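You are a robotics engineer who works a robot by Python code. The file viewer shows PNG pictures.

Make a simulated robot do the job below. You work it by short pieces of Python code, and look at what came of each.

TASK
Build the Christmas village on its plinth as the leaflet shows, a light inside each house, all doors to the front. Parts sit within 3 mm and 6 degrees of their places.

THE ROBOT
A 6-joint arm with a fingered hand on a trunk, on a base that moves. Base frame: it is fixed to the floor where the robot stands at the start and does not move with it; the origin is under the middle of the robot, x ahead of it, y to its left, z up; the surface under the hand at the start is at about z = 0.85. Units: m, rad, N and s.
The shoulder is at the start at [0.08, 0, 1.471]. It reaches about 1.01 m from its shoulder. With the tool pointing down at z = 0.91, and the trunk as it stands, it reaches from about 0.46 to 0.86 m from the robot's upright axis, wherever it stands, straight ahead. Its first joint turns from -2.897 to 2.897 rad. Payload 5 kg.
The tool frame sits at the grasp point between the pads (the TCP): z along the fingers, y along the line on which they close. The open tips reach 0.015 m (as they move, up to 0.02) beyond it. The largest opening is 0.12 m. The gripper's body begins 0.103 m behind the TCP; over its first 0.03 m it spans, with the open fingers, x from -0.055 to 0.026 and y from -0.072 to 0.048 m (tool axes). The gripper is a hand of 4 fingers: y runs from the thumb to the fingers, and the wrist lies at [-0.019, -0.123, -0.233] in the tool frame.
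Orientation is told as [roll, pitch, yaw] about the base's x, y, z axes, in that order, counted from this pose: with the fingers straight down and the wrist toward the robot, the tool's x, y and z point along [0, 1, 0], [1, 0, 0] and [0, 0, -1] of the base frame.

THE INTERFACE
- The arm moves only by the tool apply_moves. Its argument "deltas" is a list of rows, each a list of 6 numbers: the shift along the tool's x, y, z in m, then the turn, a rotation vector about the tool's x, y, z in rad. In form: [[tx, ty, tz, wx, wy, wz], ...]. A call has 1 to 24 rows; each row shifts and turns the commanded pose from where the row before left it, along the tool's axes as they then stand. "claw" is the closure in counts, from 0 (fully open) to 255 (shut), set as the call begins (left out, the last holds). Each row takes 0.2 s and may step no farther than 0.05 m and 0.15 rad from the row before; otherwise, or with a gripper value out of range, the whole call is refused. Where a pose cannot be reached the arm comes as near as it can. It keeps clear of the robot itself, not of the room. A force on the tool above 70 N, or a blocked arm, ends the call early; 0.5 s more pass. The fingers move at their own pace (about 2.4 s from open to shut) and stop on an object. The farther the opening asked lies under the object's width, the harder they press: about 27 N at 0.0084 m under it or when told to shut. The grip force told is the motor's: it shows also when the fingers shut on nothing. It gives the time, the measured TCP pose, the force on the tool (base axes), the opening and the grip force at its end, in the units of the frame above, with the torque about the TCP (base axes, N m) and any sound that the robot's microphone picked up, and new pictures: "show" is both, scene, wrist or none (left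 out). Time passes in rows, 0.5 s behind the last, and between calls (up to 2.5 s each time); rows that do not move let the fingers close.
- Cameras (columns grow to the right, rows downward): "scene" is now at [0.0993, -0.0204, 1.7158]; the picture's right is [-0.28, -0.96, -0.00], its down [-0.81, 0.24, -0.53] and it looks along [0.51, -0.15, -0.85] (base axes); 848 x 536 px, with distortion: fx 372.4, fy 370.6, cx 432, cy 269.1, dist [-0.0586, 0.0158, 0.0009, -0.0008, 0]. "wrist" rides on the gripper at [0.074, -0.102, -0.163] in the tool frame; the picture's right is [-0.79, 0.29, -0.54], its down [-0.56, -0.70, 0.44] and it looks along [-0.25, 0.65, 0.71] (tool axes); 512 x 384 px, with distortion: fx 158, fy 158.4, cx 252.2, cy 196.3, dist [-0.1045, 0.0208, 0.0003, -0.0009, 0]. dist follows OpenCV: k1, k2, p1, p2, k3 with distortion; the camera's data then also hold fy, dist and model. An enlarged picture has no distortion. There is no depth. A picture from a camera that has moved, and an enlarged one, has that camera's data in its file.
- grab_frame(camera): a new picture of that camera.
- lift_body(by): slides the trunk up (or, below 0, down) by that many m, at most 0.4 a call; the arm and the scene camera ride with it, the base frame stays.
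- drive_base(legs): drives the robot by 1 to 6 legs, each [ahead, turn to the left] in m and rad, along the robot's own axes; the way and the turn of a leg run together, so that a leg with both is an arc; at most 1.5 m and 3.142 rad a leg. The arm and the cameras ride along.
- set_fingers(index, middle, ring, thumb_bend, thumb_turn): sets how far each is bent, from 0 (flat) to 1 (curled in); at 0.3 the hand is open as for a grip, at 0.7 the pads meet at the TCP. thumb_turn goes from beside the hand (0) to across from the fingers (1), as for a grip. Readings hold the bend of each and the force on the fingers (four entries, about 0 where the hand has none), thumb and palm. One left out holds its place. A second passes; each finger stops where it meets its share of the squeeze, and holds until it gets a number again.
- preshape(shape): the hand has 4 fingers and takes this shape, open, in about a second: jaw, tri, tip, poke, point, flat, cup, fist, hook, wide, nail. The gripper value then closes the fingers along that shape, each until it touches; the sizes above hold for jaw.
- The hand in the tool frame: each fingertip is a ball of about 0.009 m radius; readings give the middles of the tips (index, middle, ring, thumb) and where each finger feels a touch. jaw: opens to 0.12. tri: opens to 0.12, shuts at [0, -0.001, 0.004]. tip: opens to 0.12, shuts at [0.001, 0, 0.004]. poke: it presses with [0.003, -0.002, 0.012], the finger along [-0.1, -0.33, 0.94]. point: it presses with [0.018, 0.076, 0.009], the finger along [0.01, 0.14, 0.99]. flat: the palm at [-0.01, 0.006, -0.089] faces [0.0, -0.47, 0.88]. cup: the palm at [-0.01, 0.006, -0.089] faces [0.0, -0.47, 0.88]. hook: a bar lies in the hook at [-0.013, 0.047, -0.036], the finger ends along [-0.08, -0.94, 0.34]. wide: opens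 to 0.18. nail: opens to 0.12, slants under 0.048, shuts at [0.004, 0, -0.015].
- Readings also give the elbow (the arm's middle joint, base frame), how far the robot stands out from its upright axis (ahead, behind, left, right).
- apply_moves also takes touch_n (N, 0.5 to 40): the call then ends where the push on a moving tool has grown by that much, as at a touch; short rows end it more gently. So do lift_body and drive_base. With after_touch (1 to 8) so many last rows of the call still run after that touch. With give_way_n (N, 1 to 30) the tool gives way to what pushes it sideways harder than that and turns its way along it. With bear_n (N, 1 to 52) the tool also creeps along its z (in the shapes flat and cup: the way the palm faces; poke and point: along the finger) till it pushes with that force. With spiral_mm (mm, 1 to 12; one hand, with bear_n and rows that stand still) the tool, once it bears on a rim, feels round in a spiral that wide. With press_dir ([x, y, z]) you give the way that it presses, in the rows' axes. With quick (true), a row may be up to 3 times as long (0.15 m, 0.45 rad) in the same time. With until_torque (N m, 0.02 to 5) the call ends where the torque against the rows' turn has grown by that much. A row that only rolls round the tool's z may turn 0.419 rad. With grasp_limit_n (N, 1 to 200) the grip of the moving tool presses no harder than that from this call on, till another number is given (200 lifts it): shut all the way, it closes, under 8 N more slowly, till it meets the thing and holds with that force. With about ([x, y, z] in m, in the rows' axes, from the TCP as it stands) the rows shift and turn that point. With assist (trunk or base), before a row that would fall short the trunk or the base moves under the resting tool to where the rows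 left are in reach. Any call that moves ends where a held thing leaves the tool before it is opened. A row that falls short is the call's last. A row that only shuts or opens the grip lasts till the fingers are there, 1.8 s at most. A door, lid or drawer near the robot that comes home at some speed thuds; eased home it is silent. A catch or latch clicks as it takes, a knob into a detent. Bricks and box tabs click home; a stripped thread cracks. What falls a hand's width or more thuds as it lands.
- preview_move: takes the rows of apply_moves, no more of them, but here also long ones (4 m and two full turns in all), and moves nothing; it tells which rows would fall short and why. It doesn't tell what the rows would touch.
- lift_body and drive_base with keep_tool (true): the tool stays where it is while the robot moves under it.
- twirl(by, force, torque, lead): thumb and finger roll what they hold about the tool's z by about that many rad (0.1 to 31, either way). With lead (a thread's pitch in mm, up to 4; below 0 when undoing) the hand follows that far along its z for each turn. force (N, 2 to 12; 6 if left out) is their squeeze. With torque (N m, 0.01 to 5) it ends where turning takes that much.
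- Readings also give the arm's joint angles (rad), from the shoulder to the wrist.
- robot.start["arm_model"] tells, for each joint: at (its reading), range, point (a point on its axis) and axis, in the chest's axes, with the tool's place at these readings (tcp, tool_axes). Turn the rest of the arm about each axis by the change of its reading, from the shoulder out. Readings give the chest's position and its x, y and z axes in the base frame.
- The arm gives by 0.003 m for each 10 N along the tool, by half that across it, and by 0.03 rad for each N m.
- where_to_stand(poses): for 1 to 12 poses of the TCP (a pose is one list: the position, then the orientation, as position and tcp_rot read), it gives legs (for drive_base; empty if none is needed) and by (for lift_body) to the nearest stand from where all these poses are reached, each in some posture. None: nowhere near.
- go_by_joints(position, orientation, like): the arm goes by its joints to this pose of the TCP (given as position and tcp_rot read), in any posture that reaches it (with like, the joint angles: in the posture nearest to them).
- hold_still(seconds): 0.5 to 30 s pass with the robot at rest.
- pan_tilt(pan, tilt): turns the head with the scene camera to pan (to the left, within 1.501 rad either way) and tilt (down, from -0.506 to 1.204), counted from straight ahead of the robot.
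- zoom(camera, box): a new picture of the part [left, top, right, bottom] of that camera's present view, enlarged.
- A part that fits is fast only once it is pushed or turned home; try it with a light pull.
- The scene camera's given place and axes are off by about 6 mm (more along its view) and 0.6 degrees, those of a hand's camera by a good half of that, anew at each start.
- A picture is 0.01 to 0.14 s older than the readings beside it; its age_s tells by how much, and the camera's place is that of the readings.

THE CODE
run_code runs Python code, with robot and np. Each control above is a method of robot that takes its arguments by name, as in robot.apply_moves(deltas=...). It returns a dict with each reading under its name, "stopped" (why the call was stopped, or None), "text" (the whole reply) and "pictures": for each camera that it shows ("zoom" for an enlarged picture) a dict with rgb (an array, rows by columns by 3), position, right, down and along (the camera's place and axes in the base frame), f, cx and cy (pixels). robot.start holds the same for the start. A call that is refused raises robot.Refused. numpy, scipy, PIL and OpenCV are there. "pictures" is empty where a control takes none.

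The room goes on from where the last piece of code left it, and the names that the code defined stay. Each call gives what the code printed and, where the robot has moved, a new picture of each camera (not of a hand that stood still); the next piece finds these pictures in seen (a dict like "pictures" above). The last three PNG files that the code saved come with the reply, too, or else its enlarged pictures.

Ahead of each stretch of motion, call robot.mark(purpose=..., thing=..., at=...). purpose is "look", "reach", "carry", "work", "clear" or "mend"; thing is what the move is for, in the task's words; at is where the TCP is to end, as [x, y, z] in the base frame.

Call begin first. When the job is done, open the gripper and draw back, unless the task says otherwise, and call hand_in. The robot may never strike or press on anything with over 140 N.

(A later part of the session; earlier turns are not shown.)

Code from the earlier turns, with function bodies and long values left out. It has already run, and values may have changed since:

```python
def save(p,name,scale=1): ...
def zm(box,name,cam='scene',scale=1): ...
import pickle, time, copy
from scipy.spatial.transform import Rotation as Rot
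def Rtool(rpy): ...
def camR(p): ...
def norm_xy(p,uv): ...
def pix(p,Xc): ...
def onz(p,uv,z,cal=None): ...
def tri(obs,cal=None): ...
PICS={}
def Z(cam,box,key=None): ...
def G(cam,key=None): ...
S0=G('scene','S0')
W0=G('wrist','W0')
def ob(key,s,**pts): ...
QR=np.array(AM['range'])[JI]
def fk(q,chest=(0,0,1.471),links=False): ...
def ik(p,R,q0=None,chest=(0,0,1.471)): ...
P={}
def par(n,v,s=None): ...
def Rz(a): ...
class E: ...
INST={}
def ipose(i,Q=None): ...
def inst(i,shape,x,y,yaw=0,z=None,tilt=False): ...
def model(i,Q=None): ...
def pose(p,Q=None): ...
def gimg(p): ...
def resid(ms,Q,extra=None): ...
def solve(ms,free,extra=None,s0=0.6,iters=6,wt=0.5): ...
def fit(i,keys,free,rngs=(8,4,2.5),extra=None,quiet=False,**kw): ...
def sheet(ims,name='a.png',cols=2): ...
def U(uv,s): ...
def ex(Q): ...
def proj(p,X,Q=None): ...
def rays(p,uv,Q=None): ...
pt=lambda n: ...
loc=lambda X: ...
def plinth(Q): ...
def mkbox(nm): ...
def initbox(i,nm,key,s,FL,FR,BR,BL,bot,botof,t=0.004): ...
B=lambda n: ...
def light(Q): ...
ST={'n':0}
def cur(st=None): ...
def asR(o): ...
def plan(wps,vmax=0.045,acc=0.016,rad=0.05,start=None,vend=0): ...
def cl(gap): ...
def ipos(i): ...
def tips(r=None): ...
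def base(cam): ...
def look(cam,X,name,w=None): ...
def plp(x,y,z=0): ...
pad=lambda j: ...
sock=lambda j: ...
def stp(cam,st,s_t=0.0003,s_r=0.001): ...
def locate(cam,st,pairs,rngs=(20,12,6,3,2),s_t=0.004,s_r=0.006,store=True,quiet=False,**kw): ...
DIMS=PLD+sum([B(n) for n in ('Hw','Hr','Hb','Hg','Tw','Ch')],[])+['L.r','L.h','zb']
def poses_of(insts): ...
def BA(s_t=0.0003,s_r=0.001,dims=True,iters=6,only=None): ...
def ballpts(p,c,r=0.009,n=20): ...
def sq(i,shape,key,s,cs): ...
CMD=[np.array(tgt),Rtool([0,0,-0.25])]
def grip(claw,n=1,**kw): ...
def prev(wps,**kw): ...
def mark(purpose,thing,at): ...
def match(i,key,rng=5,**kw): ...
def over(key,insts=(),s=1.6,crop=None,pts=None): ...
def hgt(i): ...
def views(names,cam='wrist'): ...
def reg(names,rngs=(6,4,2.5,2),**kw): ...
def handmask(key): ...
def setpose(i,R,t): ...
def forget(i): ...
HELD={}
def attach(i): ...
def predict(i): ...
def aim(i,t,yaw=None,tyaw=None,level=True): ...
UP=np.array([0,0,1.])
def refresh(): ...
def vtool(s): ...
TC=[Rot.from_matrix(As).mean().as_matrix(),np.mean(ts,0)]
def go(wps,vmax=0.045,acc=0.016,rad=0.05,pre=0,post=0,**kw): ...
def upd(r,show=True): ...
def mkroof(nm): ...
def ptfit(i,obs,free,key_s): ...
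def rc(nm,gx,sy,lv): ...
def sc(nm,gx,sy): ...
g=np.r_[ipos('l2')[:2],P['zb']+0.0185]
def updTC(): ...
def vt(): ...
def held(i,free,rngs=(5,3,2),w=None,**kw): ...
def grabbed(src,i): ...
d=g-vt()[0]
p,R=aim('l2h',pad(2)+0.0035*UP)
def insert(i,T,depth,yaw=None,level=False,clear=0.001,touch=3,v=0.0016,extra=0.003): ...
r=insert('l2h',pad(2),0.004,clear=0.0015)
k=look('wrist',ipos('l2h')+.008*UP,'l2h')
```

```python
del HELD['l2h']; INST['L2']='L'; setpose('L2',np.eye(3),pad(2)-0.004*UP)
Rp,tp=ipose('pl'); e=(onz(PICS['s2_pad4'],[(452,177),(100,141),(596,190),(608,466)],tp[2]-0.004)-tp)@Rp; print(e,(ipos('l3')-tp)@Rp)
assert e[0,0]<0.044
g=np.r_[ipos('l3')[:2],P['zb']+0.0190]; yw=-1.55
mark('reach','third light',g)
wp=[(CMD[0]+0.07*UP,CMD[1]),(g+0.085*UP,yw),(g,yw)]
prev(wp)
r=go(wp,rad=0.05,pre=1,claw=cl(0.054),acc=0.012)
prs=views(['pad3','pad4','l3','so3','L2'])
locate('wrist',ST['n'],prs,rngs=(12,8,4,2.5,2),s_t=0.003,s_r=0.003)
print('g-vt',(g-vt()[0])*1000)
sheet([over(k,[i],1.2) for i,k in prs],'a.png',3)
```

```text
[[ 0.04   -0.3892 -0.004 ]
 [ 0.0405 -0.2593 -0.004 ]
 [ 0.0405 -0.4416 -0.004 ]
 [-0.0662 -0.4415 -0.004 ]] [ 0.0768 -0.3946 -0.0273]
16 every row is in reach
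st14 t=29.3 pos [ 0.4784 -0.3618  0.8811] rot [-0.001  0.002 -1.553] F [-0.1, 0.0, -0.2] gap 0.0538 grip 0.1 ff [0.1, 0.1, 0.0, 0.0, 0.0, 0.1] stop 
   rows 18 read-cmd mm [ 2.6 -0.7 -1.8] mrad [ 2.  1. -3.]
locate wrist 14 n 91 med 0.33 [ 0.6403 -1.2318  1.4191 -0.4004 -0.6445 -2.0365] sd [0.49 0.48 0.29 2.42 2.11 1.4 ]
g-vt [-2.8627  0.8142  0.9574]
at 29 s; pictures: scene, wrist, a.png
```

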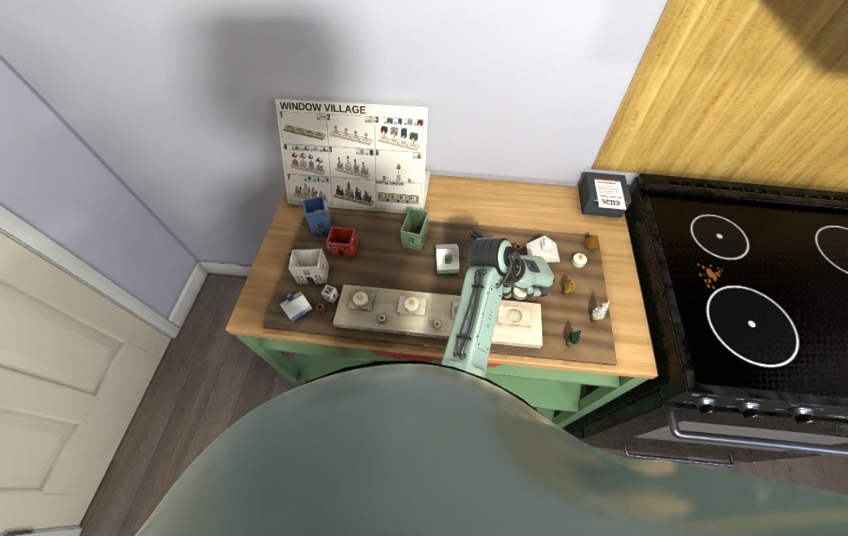

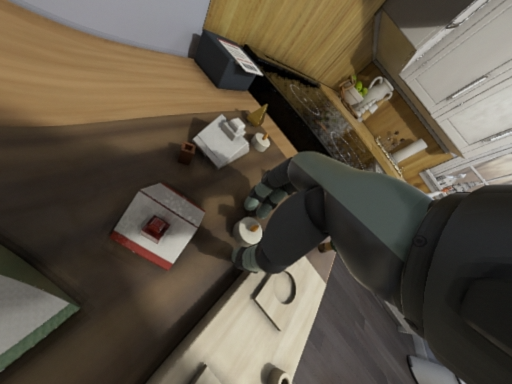

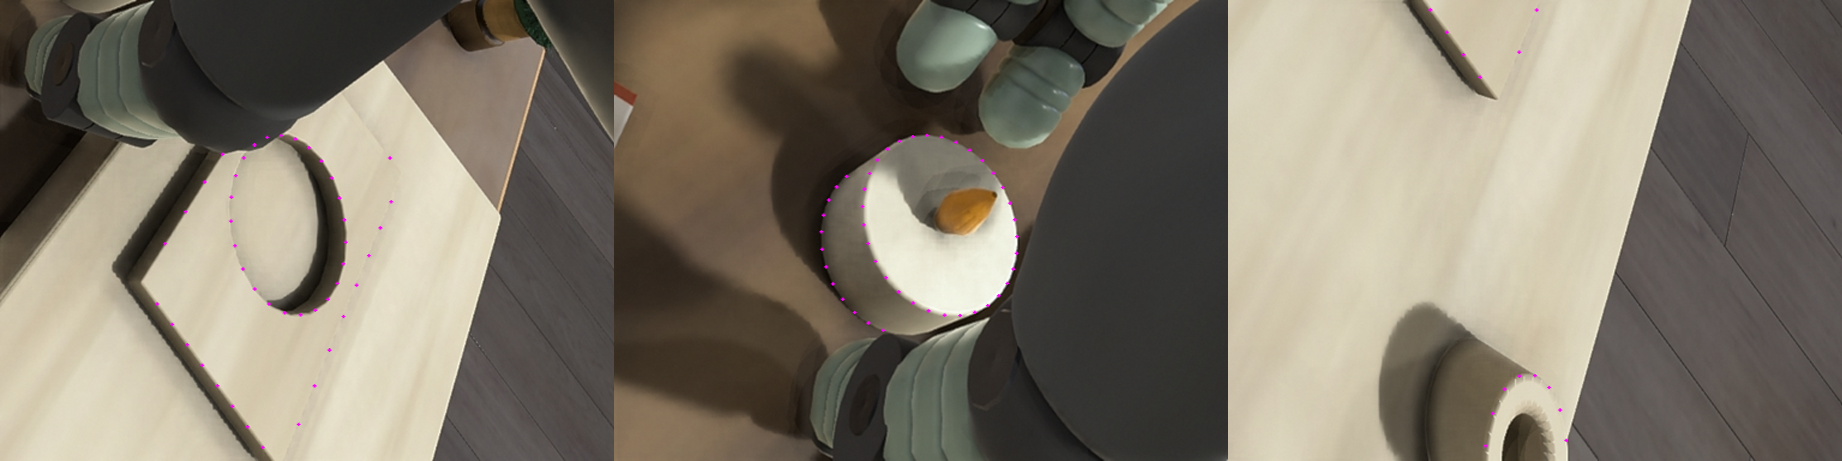

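```python
prs=reg(['pad3','pad4','l3','so3','ch2','l4'],rngs=(4,2.5,2))
for kk in ('groof','rroof','wroof'): look('wrist',ipos(kk)+.015*UP,kk,w=150 if kk=='groof' else 110)
t0=time.time(); sd=BA(s_t=0.0005,s_r=0.0012); updTC(); print(time.time()-t0)
print({k:round(P[k],4) for k in DIMS}); print(ipos('pl'),P['pl.yaw'],sd['pl.x'],sd['pl.y'],sd['zb'])
g=np.r_[ipos('l3')[:2],P['zb']+0.0185]
d=g-vt()[0]; print(d*1000)
sheet([over('w14_rroof',['rroof'],1.5),over('w14_wroof',['wroof'],1.5),over('w9_groof',['groof'],1.5),over('w9_rroof',['rroof'],1.5)],'a.png')
```

```text
locate wrist 14 n 234 med 0.37 [ 0.8104 -1.345   1.7846 -1.7951 -0.4647 -0.4268] sd [0.23 0.21 0.07 0.77 0.98 0.45]
BA med 0.20
scene [-1.7503 -1.173   8.5039 -0.2268 -3.8048  4.4626] [0.7 1.2 1.9 0.6 0.7 0.8]
wrist [-0.3905  0.1613 -1.3667  0.4103  4.8508  1.6284] [1.2 1.  1.5 0.7 0.6 0.7]
  scene 0 [-0.05  0.03 -0.02  0.03  0.03  0.02]
  scene 2 [ 0.04 -0.03  0.03 -0.03 -0.03 -0.01]
  wrist 0 [-0.42  0.21  0.45  1.91 -0.55 -0.42]
  wrist 2 [-0.33 -0.18 -0.35 -0.    0.18  1.28]
  wrist 4 [-1.08 -0.47  0.49  0.67  0.23 -1.3 ]
  wrist 5 [-0.19 -0.51 -0.66  0.92 -0.46  0.59]
  wrist 6 [ 0.    0.16 -0.07 -0.76  0.19 -0.55]
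  wrist 7 [-0.05  0.17 -0.05 -0.69  0.38 -0.56]
  wrist 8 [ 0.51 -0.16  0.25 -0.21  0.69  0.64]
  wrist 9 [-0.54  0.57 -0.35 -0.71 -0.76  0.26]
  wrist 10 [ 0.52 -0.18 -0.12  0.36  0.1  -0.31]
  wrist 11 [ 0.53 -0.18 -0.09  0.43  0.11 -0.33]
  wrist 12 [ 0.9  -0.1   0.05  0.17  0.37  0.08]
  wrist 13 [ 0.58  0.56  0.18 -1.25  0.54  0.8 ]
  wrist 14 [-0.47  0.12  0.19 -0.8  -0.58 -0.01]
6.648936748504639
{'s2': -0.1269, 's3': -0.2488, 's4': -0.3755, 'w1': 0.057, 'w2': 0.0668, 'w3': 0.0468, 'w4': 0.0767, 'pd': 0.0469, 'hr': 0.0185, 'k1': -0.061, 'k2': -0.1929, 'k3': -0.3047, 'kx': -0.045, 'kz': 0.0081, 'kr': 0.0085, 'Hw.dx': 0.0561, 'Hw.dy': 0.076, 'Hw.h': 0.0777, 'Hw.t': 0.0041, 'Hr.dx': 0.0559, 'Hr.dy': 0.0659, 'Hr.h': 0.0599, 'Hr.t': 0.0041, 'Hb.dx': 0.0559, 'Hb.dy': 0.0558, 'Hb.h': 0.0957, 'Hb.t': 0.004, 'Hg.dx': 0.056, 'Hg.dy': 0.0859, 'Hg.h': 0.0695, 'Hg.t': 0.0041, 'Tw.dx': 0.0261, 'Tw.dy': 0.0261, 'Tw.h': 0.0377, 'Tw.t': 0.0041, 'Ch.dx': 0.016, 'Ch.dy': 0.016, 'Ch.h': 0.0255, 'Ch.t': 0.0033, 'L.r': 0.0179, 'L.h': 0.0168, 'zb': 0.864}
[0.5606 0.0329 0.8913] -0.4012356883033811 0.0004940815142441673 0.0005135386536800194 0.0020645514246463263
[-1.1977 -0.1154  0.6939]
at 29 s; pictures: a.png
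```

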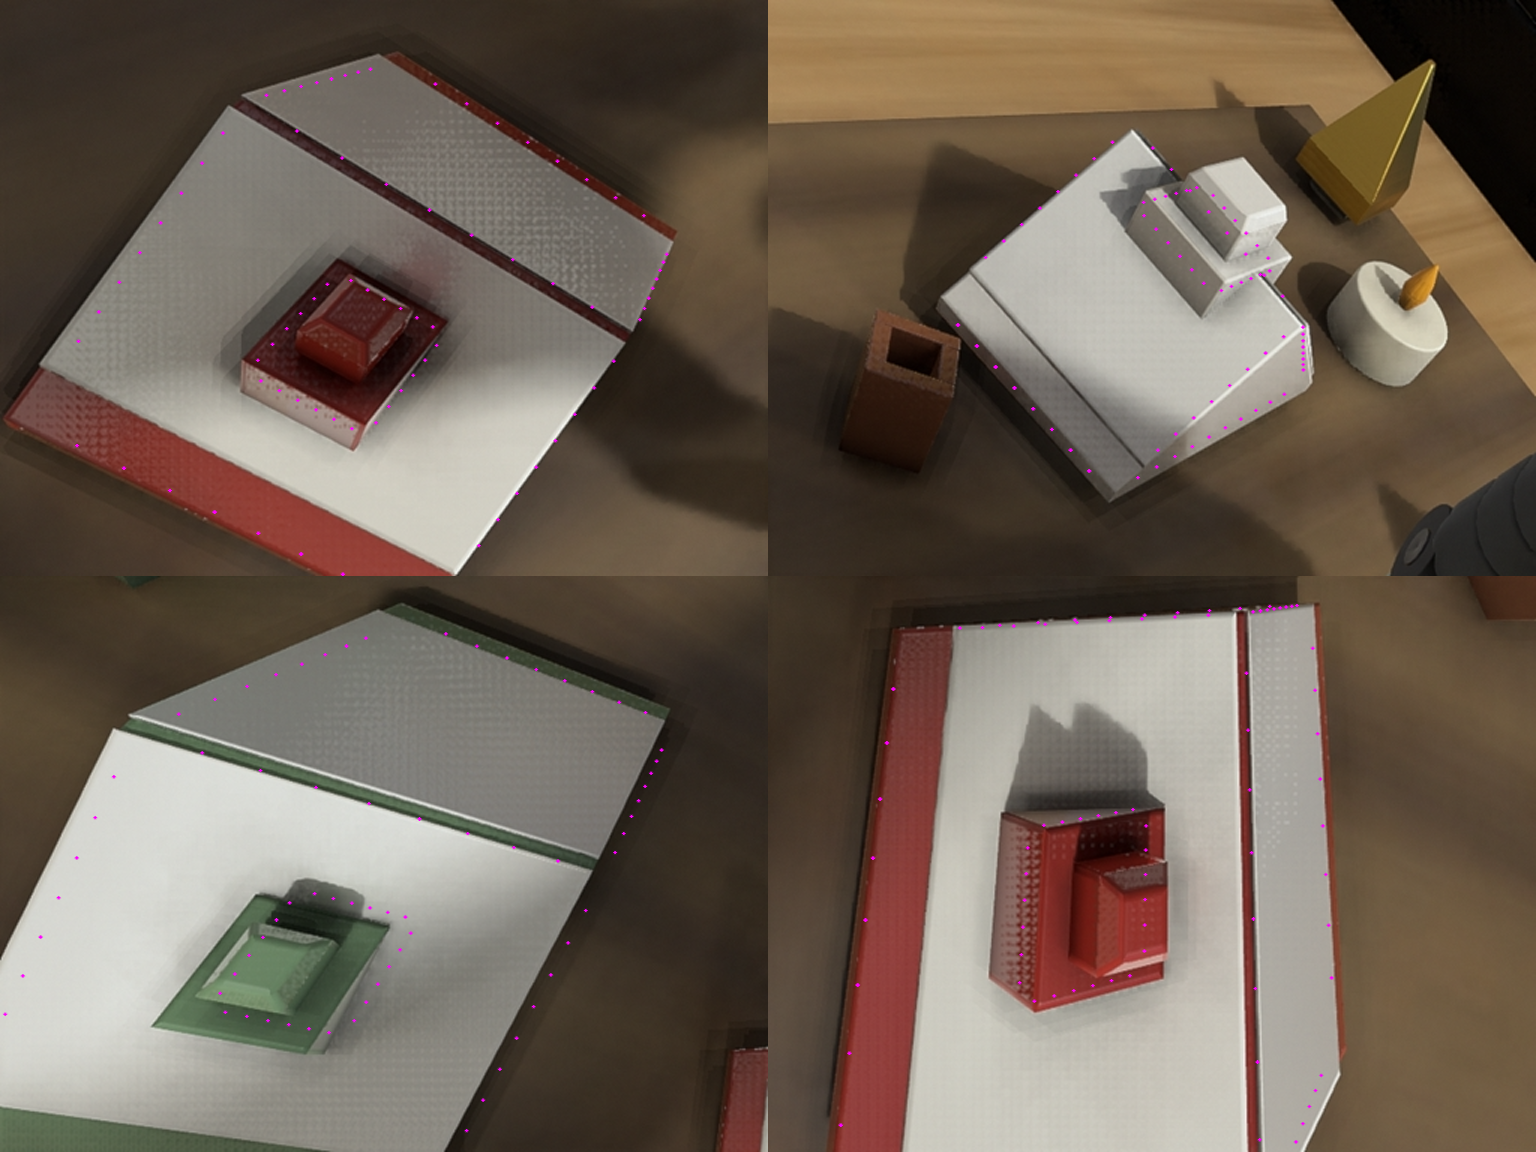

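```python
r=grip(255)
prs=reg(['pad4','so3','ch2','l4'])
k=grabbed('l3','l3h'); fit('l3h',[k],['.x','.y'],rngs=(8,4,2)); print((ipos('l3h')-ipos('l3'))*1000); attach('l3h')
assert r['grip_force']>4
p,R=aim('l3h',pad(3)+0.0035*UP,tyaw=-0.9)
mark('carry','third light',p-0.0075*UP)
go([(CMD[0]+0.075*UP,CMD[1]),(p+0.04*UP,R),(p,R)],vmax=0.04,acc=0.01,rad=0.03)
prs=reg(['pad2','pad3','pad4','so2','so3','green','ch2'])
k=held('l3h',['.x','.y']); print('err mm',(ipos('l3h')-pad(3))*1000)
sheet([over(k,['l3h','pl'],1.5)],'a.png')
```

```text
st15 t=30.8 pos [ 0.4785 -0.3615  0.8812] rot [ 0.001  0.002 -1.551] F [-0.8, 0.0, 0.0] gap 0.0277 grip 8.2 ff [3.7, 2.5, 0.0, 0.0, 6.0, 0.0] stop 
  | mean force: [0.13, -0.23, 0.15] | touch: [[0.0076, 0.013, 0.0052], [-0.0082, 0.0152, 0.0038], -, [-0.0005, -0.0184, 0.0027]]
   tips [[0.0108, 0.0191, 0.005], [-0.0113, 0.0217, 0.0042], [-0.0326, -0.0079, -0.0685], [0.0003, -0.0258, 0.0033]]
locate wrist 15 n 190 med 0.24 [-0.5124 -0.006   0.0695 -0.9531 -0.5428 -0.0852] sd [0.27 0.26 0.07 0.9  1.17 0.53]
l3h n 28 med 0.37 .x=0.4765(0.1) .y=-0.3591(0.1)
[-0.5518  0.9115  0.    ]
in tool mm [-2.  -2.4 17.2]
st16 t=33.8 pos [ 0.4636 -0.1978  0.9138] rot [-0.003 -0.004 -0.901] F [0.8, 0.1, 0.2] gap 0.0264 grip 8.2 ff [4.4, 3.3, 0.0, 0.0, 7.4, 0.0] stop 
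  | touch: [[0.0083, 0.0125, 0.0051], [-0.0076, 0.0149, 0.0052], -, [-0.0014, -0.0195, 0.0042]]
   rows 13 read-cmd mm [-0.5  0.3  0.1] mrad [-5.  -0.1 -1. ]
locate wrist 16 n 342 med 0.26 [-0.8998  0.168  -0.5844  0.0902  0.0401  0.9503] sd [0.11 0.13 0.07 0.43 0.4  0.34]
l3h n 27 med 0.50 .x=0.4627(0.1) .y=-0.1979(0.1)
   moved in hand mm [-0.23 -0.02  0.  ]
err mm [-0.7398 -1.8404  4.3459]
at 34 s; pictures: scene, wrist, a.png
```

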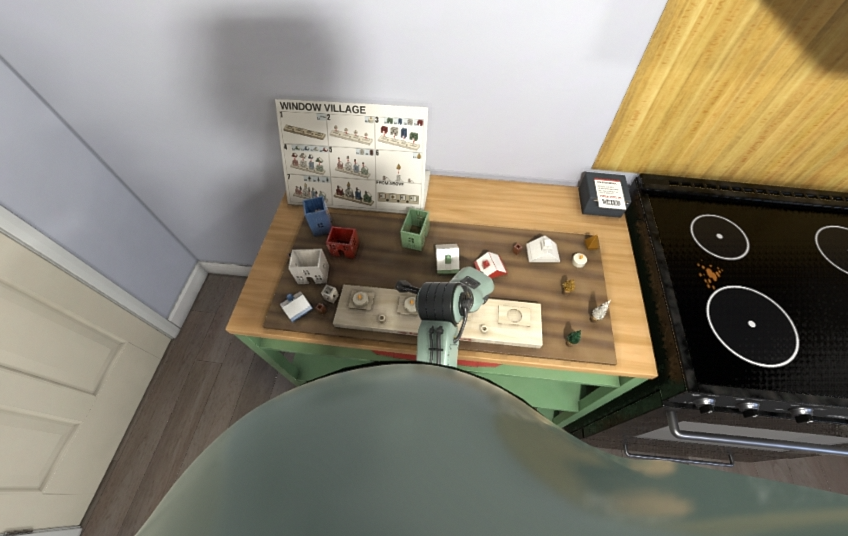

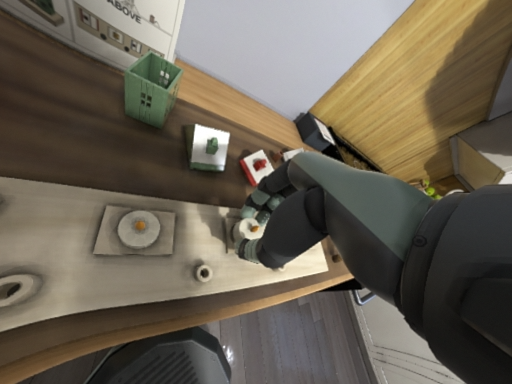

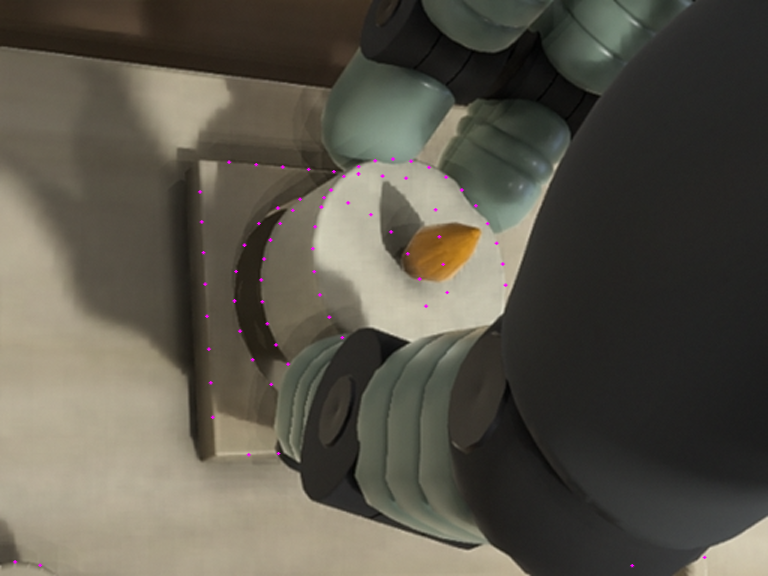

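```python
def aimabs(i,t,yaw=None,tyaw=None,level=True):
    keep=list(CMD); CMD[:]=vt()
    try: return aim(i,t,yaw,tyaw,level)
    finally: CMD[:]=keep
attach('l3h')
r=insert('l3h',pad(3),0.004,clear=0.002)
prs=reg(['pad2','pad3','pad4','so2','so3','green'])
predict('l3h'); print('pred err mm',(ipos('l3h')-pad(3))*1000); k=look('wrist',ipos('l3h')+.008*UP,'l3h')
sheet([over(k,['l3h'],1.5)],'a.png')
```

```text
in tool mm [-0.7 -0.5 18.2]
st17 t=36.1 pos [ 0.4657 -0.1957  0.9055] rot [-0.001 -0.005 -0.901] F [-0.5, 0.3, -0.2] gap 0.0259 grip 8.1 ff [4.2, 3.2, 0.0, 0.1, 7.4, 0.1] stop stopped in row 9: the force on the tool changed by as much as was asked
  | touch: [[0.0084, 0.0135, 0.0053], [-0.0083, 0.0152, 0.0058], -, [-0.0001, -0.0191, 0.0043]]
   rows 9 read-cmd mm [0.9 0.6 0. ] mrad [-4.5 -2.3 -1. ]
locate wrist 17 n 235 med 0.23 [ 0.1644 -0.3229 -0.2936  0.8176 -0.2213 -1.1026] sd [0.23 0.14 0.1  0.61 1.09 0.36]
pred err mm [ 0.0652  0.2477 -4.3494]
at 36 s; pictures: scene, wrist, a.png
```

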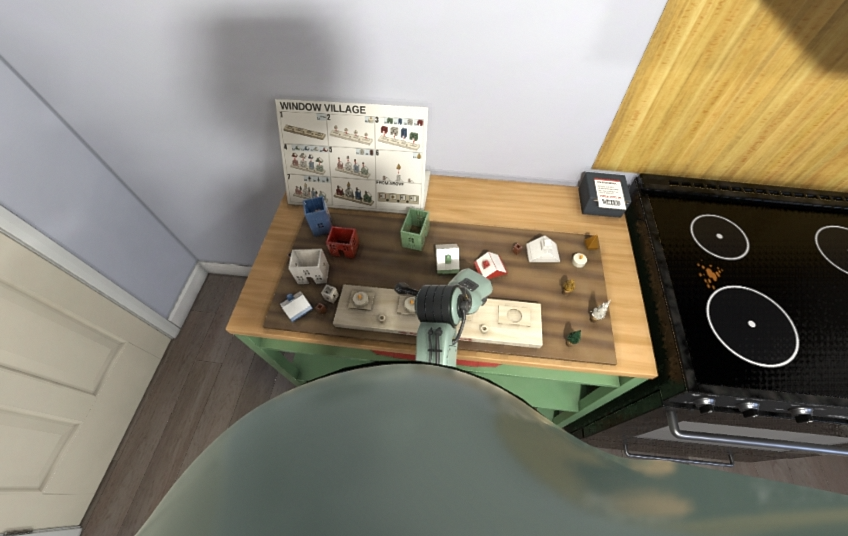

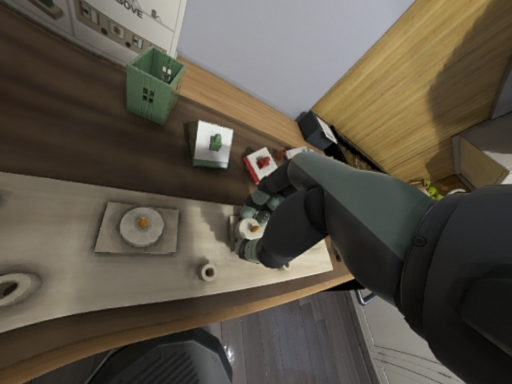

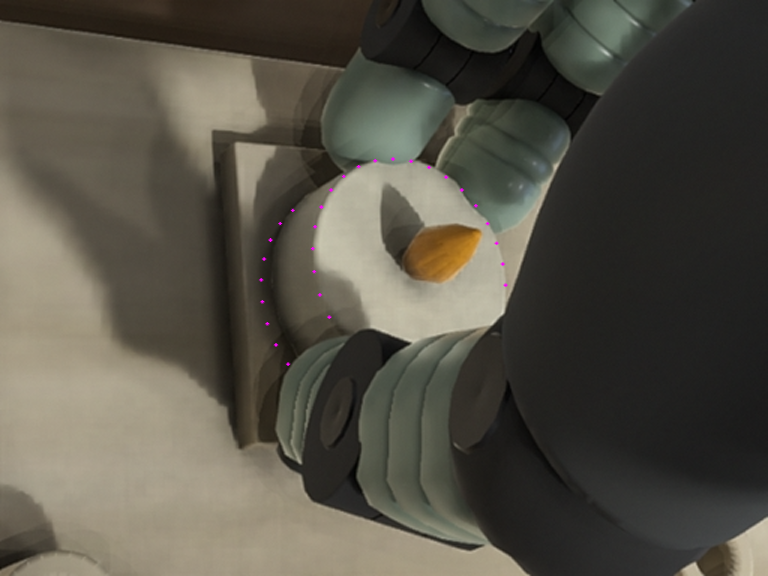

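```python
del HELD['l3h']; INST['L3']='L'; setpose('L3',np.eye(3),pad(3)-0.004*UP)
print('spire',onz(PICS['s2_wroof'],U([(991,378),(1107,373)],1.6),0.869),'trees',onz(PICS['s2_trees'],U([(485,185),(790,477),(530,733)],1.6),P['zb']))
g=np.r_[ipos('l4')[:2],P['zb']+0.0195]; yw=-0.22
mark('reach','fourth light',g)
wp=[(CMD[0]+0.08*UP,CMD[1]),(g+0.11*UP,yw),(g,yw)]
prev(wp)
r=go(wp,rad=0.05,pre=1,claw=cl(0.054),acc=0.012)
prs=views(['pad4','l4','ch2'])
locate('wrist',ST['n'],prs,rngs=(8,4,2.5,2),s_t=0.001,s_r=0.002)
print('g-vt',(g-vt()[0])*1000)
for kk in ('rroof','wroof'): look('wrist',ipos(kk)+.015*UP,kk,w=130)
sheet([over(k,[i],1.2) for i,k in prs],'a.png',3)
```

```text
spire [[ 0.5488 -0.5946  0.869 ]
 [ 0.5416 -0.6242  0.869 ]] trees [[ 0.4468 -0.4765  0.864 ]
 [ 0.3561 -0.5087  0.864 ]
 [ 0.3166 -0.4207  0.864 ]]
16 every row is in reach
st18 t=41.4 pos [ 0.5221 -0.5528  0.8825] rot [-0.002 -0.004 -0.221] F [0.7, -0.5, -0.9] gap 0.0536 grip 0.0 ff [0.0, 0.1, 0.0, 0.1, 0.0, 0.0] stop 
   rows 18 read-cmd mm [ 0.2  1.6 -1. ] mrad [-2.8 -3.5 -1. ]
locate wrist 18 n 138 med 0.29 [ 0.2669 -0.1322 -0.2595  0.4573 -0.0357 -0.6963] sd [0.35 0.39 0.17 1.67 1.67 0.54]
g-vt [ 0.3061 -2.0809  0.2   ]
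at 41 s; pictures: scene, wrist, a.png
```

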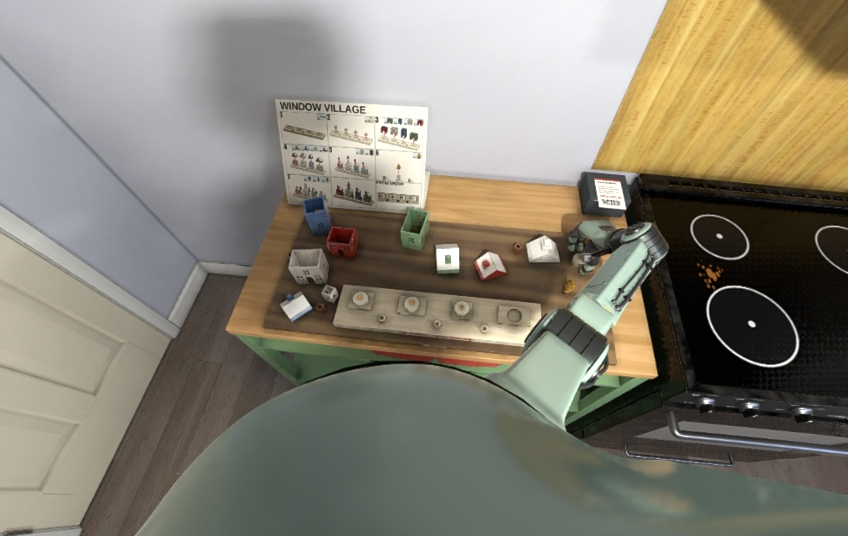

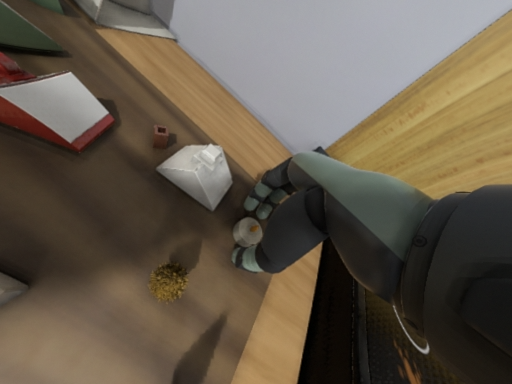

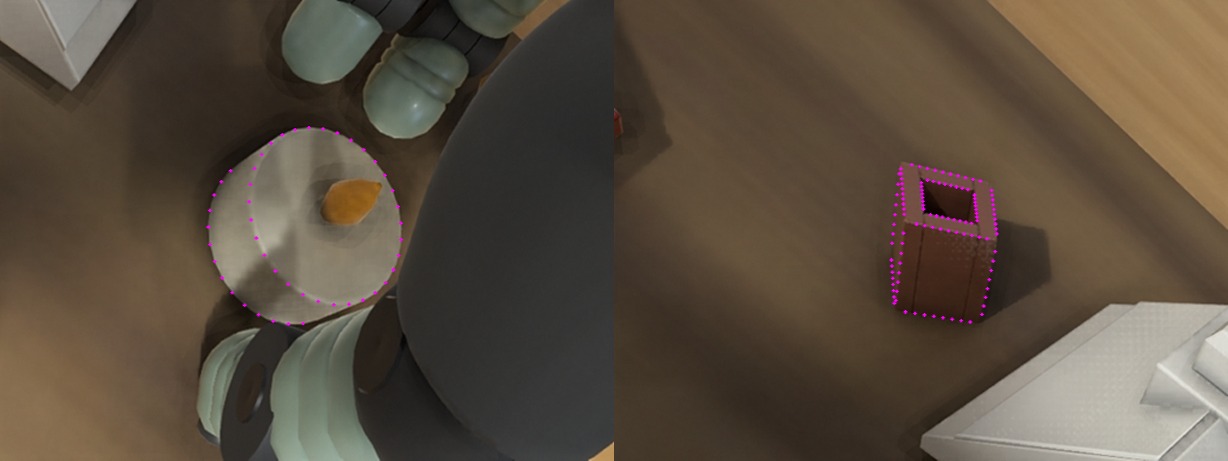

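```python
look('wrist',np.array([0.4468,-0.4765,0.9]),'tgold',w=90)
d=g-0.001*UP-vt()[0]
r=go([(CMD[0]+d,CMD[1])],claw=255,post=4)
assert r['grip_force']>4
prs=reg(['ch2','pad4'])
k=grabbed('l4','l4h'); fit('l4h',[k],['.x','.y'],rngs=(8,4,2)); print((ipos('l4h')-ipos('l4'))*1000); attach('l4h')
p,R=aimabs('l4h',pad(4)+0.0035*UP,tyaw=-0.4)
mark('carry','fourth light',p-0.0075*UP)
go([(CMD[0]+0.11*UP,CMD[1]),(p+0.07*UP,R),(p,R)],vmax=0.04,acc=0.01,rad=0.04)
prs=reg(['pad2','pad3','pad4','so2','so3','green','ch2'])
k=held('l4h',['.x','.y']); print('err mm',(ipos('l4h')-pad(4))*1000)
sheet([over(k,['l4h','pl'],1.5)],'a.png')
```

```text
st19 t=42.9 pos [ 0.5233 -0.5548  0.8825] rot [-0.002 -0.004 -0.221] F [0.0, 0.5, 0.1] gap 0.0268 grip 8.6 ff [4.1, 2.8, 0.0, 0.1, 6.9, 0.0] stop 
  | mean force: [0.31, 0.03, 0.37] | touch: [[0.0077, 0.0149, 0.0061], [-0.0087, 0.0158, 0.0036], -, [-0.0004, -0.0167, 0.0038]]
   rows 5 read-cmd mm [ 1.1  1.7 -0.2] mrad [-2.8 -3.5 -1. ]
locate wrist 19 n 96 med 0.33 [-0.9368  0.1289 -0.0111  0.0131 -1.146  -0.7449] sd [0.59 0.57 0.61 2.42 2.4  2.5 ]
l4h n 29 med 0.32 .x=0.5240(0.1) .y=-0.5546(0.1)
[ 2.0583 -0.2359  0.    ]
in tool mm [ 0.4  0.5 18.5]
st20 t=46.3 pos [ 0.4135 -0.3109  0.9123] rot [ 0.002  0.003 -0.397] F [0.1, -0.4, 0.4] gap 0.0264 grip 8.2 ff [4.0, 3.5, 0.1, 0.0, 7.2, 0.1] stop 
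  | touch: [[0.0084, 0.0149, 0.005], [-0.0092, 0.0163, 0.0045], -, [0.0009, -0.017, 0.0037]]
   rows 15 read-cmd mm [ 0.2  1.3 -0.2] mrad [2.9 2.2 3. ]
locate wrist 20 n 383 med 0.27 [-0.3465 -0.5539 -1.1064 -1.2002  0.784  -3.0279] sd [0.11 0.1  0.08 0.33 0.37 0.29]
l4h n 23 med 0.32 .x=0.4143(0.1) .y=-0.3115(0.1)
   moved in hand mm [-0.22 -0.19  0.  ]
err mm [0.3749 1.2144 2.9072]
at 46 s; pictures: scene, wrist, a.png
```

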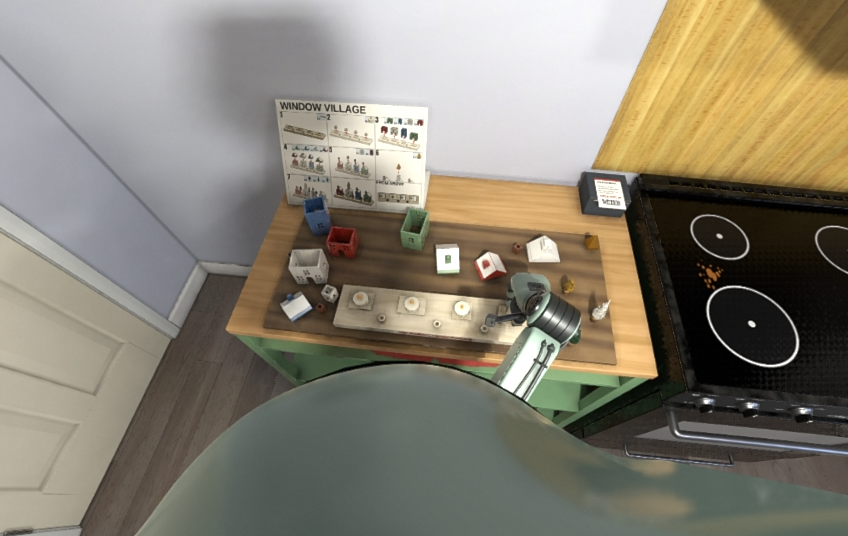

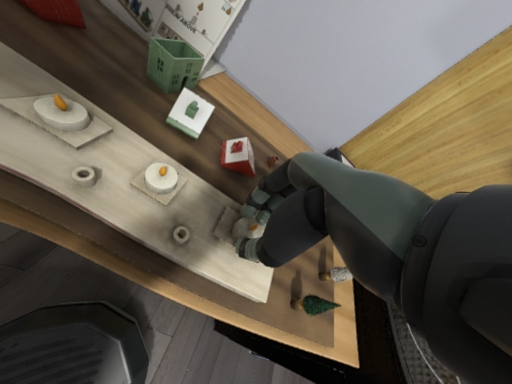

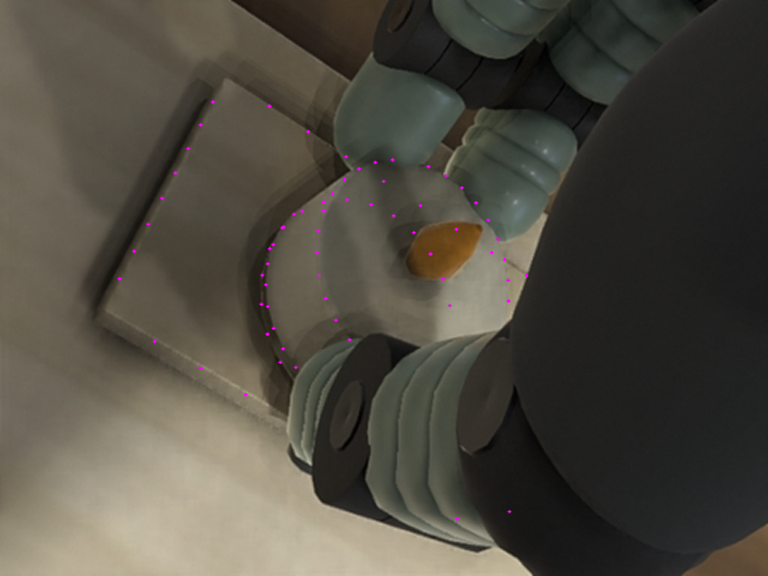

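```python
attach('l4h')
r=insert('l4h',pad(4),0.004,clear=0.0015)
prs=reg(['pad2','pad3','pad4','so2','so3','green'])
predict('l4h'); print('pred err mm',(ipos('l4h')-pad(4))*1000); k=look('wrist',ipos('l4h')+.008*UP,'l4h')
k1=look('wrist',np.array([0.3166,-0.4207,0.91]),'tgreen',w=90); k2=look('wrist',np.array([0.3561,-0.5087,0.9]),'twhite',w=90)
for kk in ('groof','rroof'): look('wrist',ipos(kk)+.015*UP,kk,w=90)
k3=look('scene',np.array([0.56,-0.61,0.88]),'spire')
sheet([over(k,['l4h'],1.5),over(k1,[],1.5),over(k2,[],1.5),over(k3,[],1)],'a.png')
```

```text
in tool mm [-0.3  1.  18.1]
st21 t=48.5 pos [ 0.4134 -0.3136  0.9051] rot [ 0.002  0.001 -0.397] F [0.1, 0.0, 0.7] gap 0.0264 grip 7.4 ff [5.4, 3.6, 0.1, 0.1, 7.6, 0.0] stop stopped in row 8: the force on the tool changed by as much as was asked
  | touch: [[0.009, 0.0166, 0.006], [-0.0086, 0.0159, 0.0047], -, [0.0003, -0.0166, 0.0045]]
   rows 8 read-cmd mm [ 0.5 -0.1  0. ] mrad [2.1 0.4 3. ]
locate wrist 21 n 261 med 0.20 [-0.344  -0.9078 -1.156  -1.4155 -0.3469  0.1605] sd [0.14 0.11 0.16 0.36 0.78 0.41]
pred err mm [ 0.463  -0.4268 -3.3434]
at 48 s; pictures: scene, wrist, a.png
```

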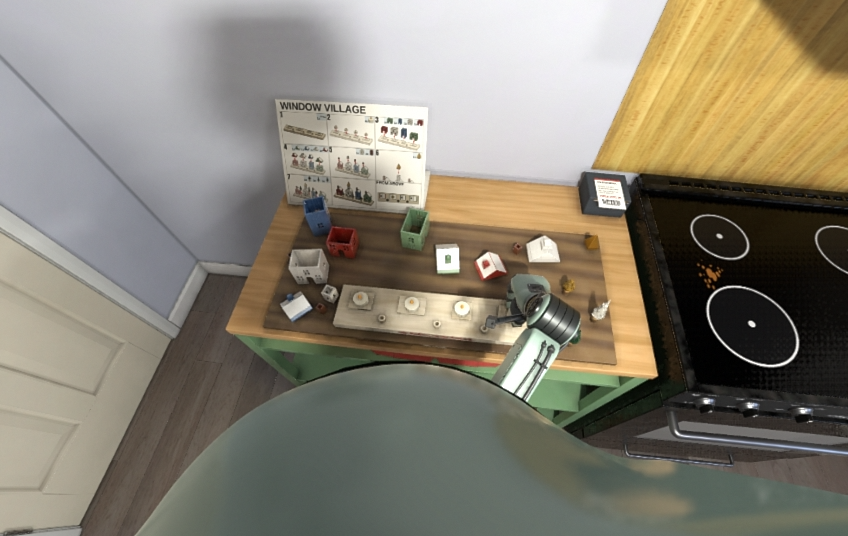

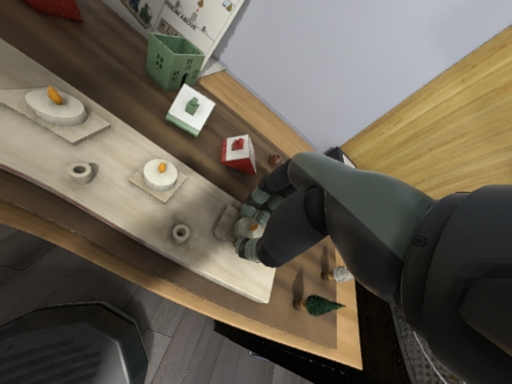

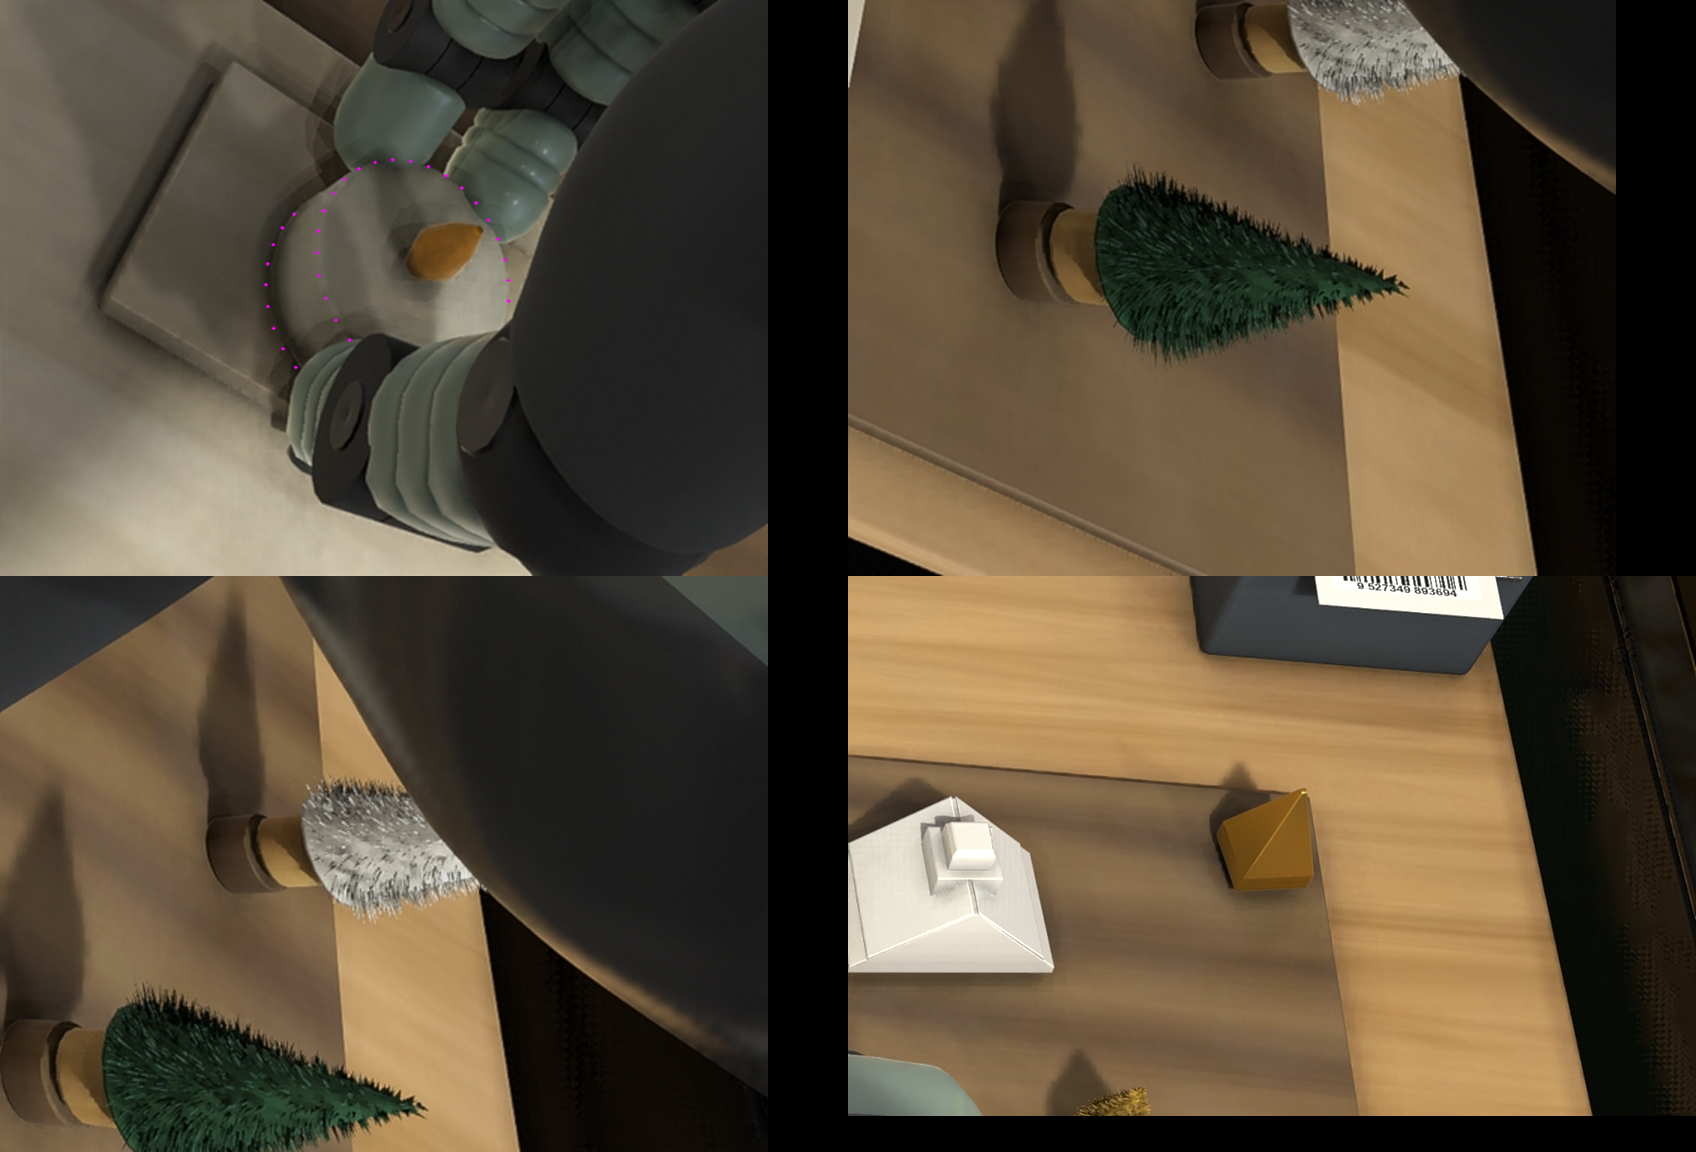

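```python
Rp,tp=ipose('pl'); loc=lambda X:(np.array(X)-tp)@Rp
for nm,o in dict(TL=[(S0,(276,99.5)),(W0,(207,13)),],TR=[(S0,(428.5,106.5)),(W0,(285,101)),(PICS['W2'],(383,121))],BL=[(PICS['s0_0'],U((365,208),1.6)),(PICS['W2'],(179,93))]).items():
    X,e=tri(o); print(nm,X,loc(X),np.round(e,4))
for h in ('green','blue','white','red'): print(h,loc(ipos(h)),P[h+'.yaw']-P['pl.yaw'])
def yawrange(p,chest=(0,0,1.471),lo=-170,hi=170):
    ok=[]
    for yaw in range(lo,hi+1,10):
        R=Rtool([0,0,np.radians(yaw)]); q,e=ik(np.array(p),R,chest=chest)
        if e<5e-4: ok.append(yaw)
    return (ok[0],ok[-1],len(ok)) if ok else None
for nm,p in dict(blue=ipos('blue')+0.088*UP,blue_up=ipos('blue')+0.17*UP,pad3=pad(3)+0.085*UP,pad3up=pad(3)+0.14*UP,green=ipos('green')+0.06*UP,greenup=ipos('green')+0.15*UP).items():
    print(nm,p,[yawrange(p,(0,0,z)) for z in (1.371,1.471,1.55)])
```

```text
TL [1.1104 0.1288 1.1174] [0.4687 0.303  0.2261] [0.0018 0.0018]
TR [ 0.9496 -0.2536  1.1166] [ 0.47   -0.1118  0.2253] [0.0029 0.0028 0.0002]
BL [0.9613 0.1883 0.8688] [ 0.3082  0.2995 -0.0225] [0. 0.]
green [ 0.2289 -0.1043 -0.0273] 1.4255488416270632
blue [ 0.2347  0.17   -0.0273] 1.962646408918956
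white [ 0.0746  0.1506 -0.0273] 0.1498344143776098
red [ 0.167   0.0864 -0.0273] -0.026979269279099216
blue [0.843  0.0978 0.952 ] [(-60, 60, 13), (-50, 40, 10), (-20, 20, 5)]
blue_up [0.843  0.0978 1.034 ] [(-70, 70, 15), (-60, 60, 13), (-50, 40, 10)]
pad3 [ 0.4634 -0.1961  0.9763] [(-70, 20, 10), (-100, 50, 16), (-120, 70, 20)]
pad3up [ 0.4634 -0.1961  1.0313] [None, (-80, 30, 12), (-100, 50, 16)]
green [ 0.7305 -0.1525  0.924 ] [(-130, 80, 22), (-110, 60, 18), (-90, 40, 14)]
greenup [ 0.7305 -0.1525  1.014 ] [(-100, 90, 20), (-130, 80, 22), (-110, 70, 19)]
at 48 s; pictures: none, as the robot has not moved
```

```python
def Rl(yaw,lean=0,pitch=0): return Rtool([0,0,yaw])@Rot.from_rotvec([0,-np.radians(lean),0]).as_matrix()@Rot.from_rotvec([np.radians(pitch),0,0]).as_matrix()
def marg(p,R,chest=(0,0,1.471)):
    q,e=ik(np.array(p),R,chest=chest); m=np.minimum(q-QR[:,0],QR[:,1]-q); return f"e{e*1000:.1f} el{q[2]:.2f} w{q[4]:.2f} r{q[3]:.2f}"
yp=P['pl.yaw']
for lean in (0,10,15,20,25):
    print(lean,'blue',marg(ipos('blue')+.085*UP,Rl(P['blue.yaw'],lean)),'| up',marg(ipos('blue')+.17*UP,Rl(P['blue.yaw'],lean)),'| pad3',marg(pad(3)+.08*UP,Rl(yp,lean)),'| up',marg(pad(3)+.14*UP,Rl(yp,lean)))
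    print(lean,'green',marg(ipos('green')+.058*UP,Rl(P['green.yaw'],lean)),'| pad4',marg(pad(4)+.055*UP,Rl(yp,lean)),'| up',marg(pad(4)+.12*UP,Rl(yp,lean)))
for j,h in ((1,.06+.038+.03),(2,.078+.045+.038+.04),(3,.096+.033+.03),(4,.07+.048+.03)):
    print(j,[marg(pad(j)+h*UP,Rl(yp,l)) for l in (0,15)],[marg(pad(j)+(h+.04)*UP,Rl(yp,l)) for l in (0,15)])
```

```text
0 blue e63.1 el0.21 w-1.25 r0.66 | up e43.0 el0.21 w-1.37 r0.65 | pad3 e0.0 el2.21 w-1.47 r0.10 | up e0.0 el2.32 w-1.67 r0.10
0 green e0.0 el0.66 w-1.43 r0.65 | pad4 e0.0 el2.05 w-1.46 r0.31 | up e0.0 el2.17 w-1.65 r0.31
10 blue e34.7 el0.21 w-1.16 r0.70 | up e13.5 el0.21 w-1.29 r0.67 | pad3 e0.0 el2.22 w-1.46 r-0.12 | up e0.0 el2.33 w-1.65 r-0.12
10 green e0.0 el0.98 w-1.40 r0.63 | pad4 e0.0 el2.09 w-1.38 r0.12 | up e0.0 el2.22 w-1.58 r0.12
15 blue e21.1 el0.21 w-1.12 r0.72 | up e0.0 el0.32 w-1.29 r0.68 | pad3 e0.0 el2.21 w-1.45 r-0.23 | up e0.0 el2.33 w-1.64 r-0.23
15 green e0.0 el1.09 w-1.37 r0.62 | pad4 e0.0 el2.11 w-1.34 r0.02 | up e0.0 el2.24 w-1.54 r0.02
20 blue e8.0 el0.21 w-1.07 r0.76 | up e0.0 el0.66 w-1.36 r0.67 | pad3 e0.0 el2.20 w-1.45 r-0.34 | up e0.0 el2.32 w-1.63 r-0.34
20 green e0.0 el1.18 w-1.32 r0.61 | pad4 e0.0 el2.11 w-1.29 r-0.08 | up e0.0 el2.25 w-1.50 r-0.08
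25 blue e0.0 el0.45 w-1.11 r0.75 | up e0.0 el0.83 w-1.35 r0.68 | pad3 e0.0 el2.18 w-1.44 r-0.45 | up e0.0 el2.30 w-1.62 r-0.44
25 green e0.0 el1.26 w-1.26 r0.61 | pad4 e0.0 el2.11 w-1.25 r-0.19 | up e0.0 el2.25 w-1.46 r-0.18
1 ['e0.0 el2.16 w-1.68 r-0.33', 'e0.0 el2.05 w-1.77 r-0.59'] ['e0.0 el2.22 w-1.80 r-0.34', 'e0.0 el2.11 w-1.87 r-0.61']
2 ['e0.0 el2.40 w-1.88 r-0.14', 'e0.0 el2.35 w-1.91 r-0.47'] ['e3.4 el2.45 w-2.01 r-0.15', 'e4.7 el2.39 w-2.01 r-0.50']
3 ['e0.0 el2.35 w-1.74 r0.10', 'e0.0 el2.36 w-1.71 r-0.23'] ['e0.0 el2.41 w-1.88 r0.10', 'e0.0 el2.42 w-1.85 r-0.24']
4 ['e0.0 el2.22 w-1.73 r0.31', 'e0.0 el2.29 w-1.63 r0.02'] ['e0.0 el2.28 w-1.85 r0.32', 'e0.0 el2.35 w-1.77 r0.02']
at 48 s; pictures: none, as the robot has not moved
```

```python
del HELD['l4h']; INST['L4']='L'
for j in (1,2,3,4): setpose(f'L{j}',np.eye(3),pad(j)-0.004*UP)
def gpose(i,h,lean=0,dyaw=0,off=(0,0),tipz=0.0045,pitch=0):
    R=Rl(P[i+'.yaw']+dyaw,lean,pitch); c=ipos(i)+h*UP+Rz(P[i+'.yaw'])@np.array([off[0],off[1],0]); return c-R@np.array([0,0,tipz]),R
g,Rg=gpose('green',0.070-0.014,15)
mark('reach','green house',g)
wp=[(CMD[0]+0.08*UP,CMD[1]),(g+0.085*UP,Rg),(g,Rg)]
prev(wp)
r=go(wp,rad=0.05,pre=1,claw=cl(0.076),acc=0.012)
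prs=views(['green','pad1','pad2','red','blue','white'])
locate('wrist',ST['n'],prs,rngs=(8,4,2.5,2),s_t=0.001,s_r=0.002)
print('g-vt',(g-vt()[0])*1000,Rot.from_matrix(Rg@vt()[1].T).as_rotvec()*1000)
ks=[look('scene',pad(j),f'pad{j}') for j in (1,2,3,4)]
sheet([over(k,[i],1.2) for i,k in prs],'a.png',3)
sheet([over(ks[0],['L1','L2'],1),over(ks[3],['L3','L4'],1)],'b.png')
```

```text
19 every row is in reach
st22 t=54.5 pos [ 0.7304 -0.1517  0.925 ] rot [-0.26  -0.001  1.02 ] F [-0.7, -0.2, -0.4] gap 0.0777 grip 0.1 ff [0.0, 0.0, 0.1, 0.1, 0.0, 0.1] stop 
   rows 21 read-cmd mm [0.9 0.2 0.7] mrad [ 1.8  1.  -4.3]
locate wrist 22 n 394 med 0.21 [ 2.1598  0.5202  1.0664 -0.3829 -0.1086 -0.7344] sd [0.13 0.2  0.17 0.75 0.53 0.41]
g-vt [-2.9583  0.8031 -0.367 ] [ 0.9343 -0.7331  4.1795]
at 54 s; pictures: scene, wrist, a.png, b.png
```

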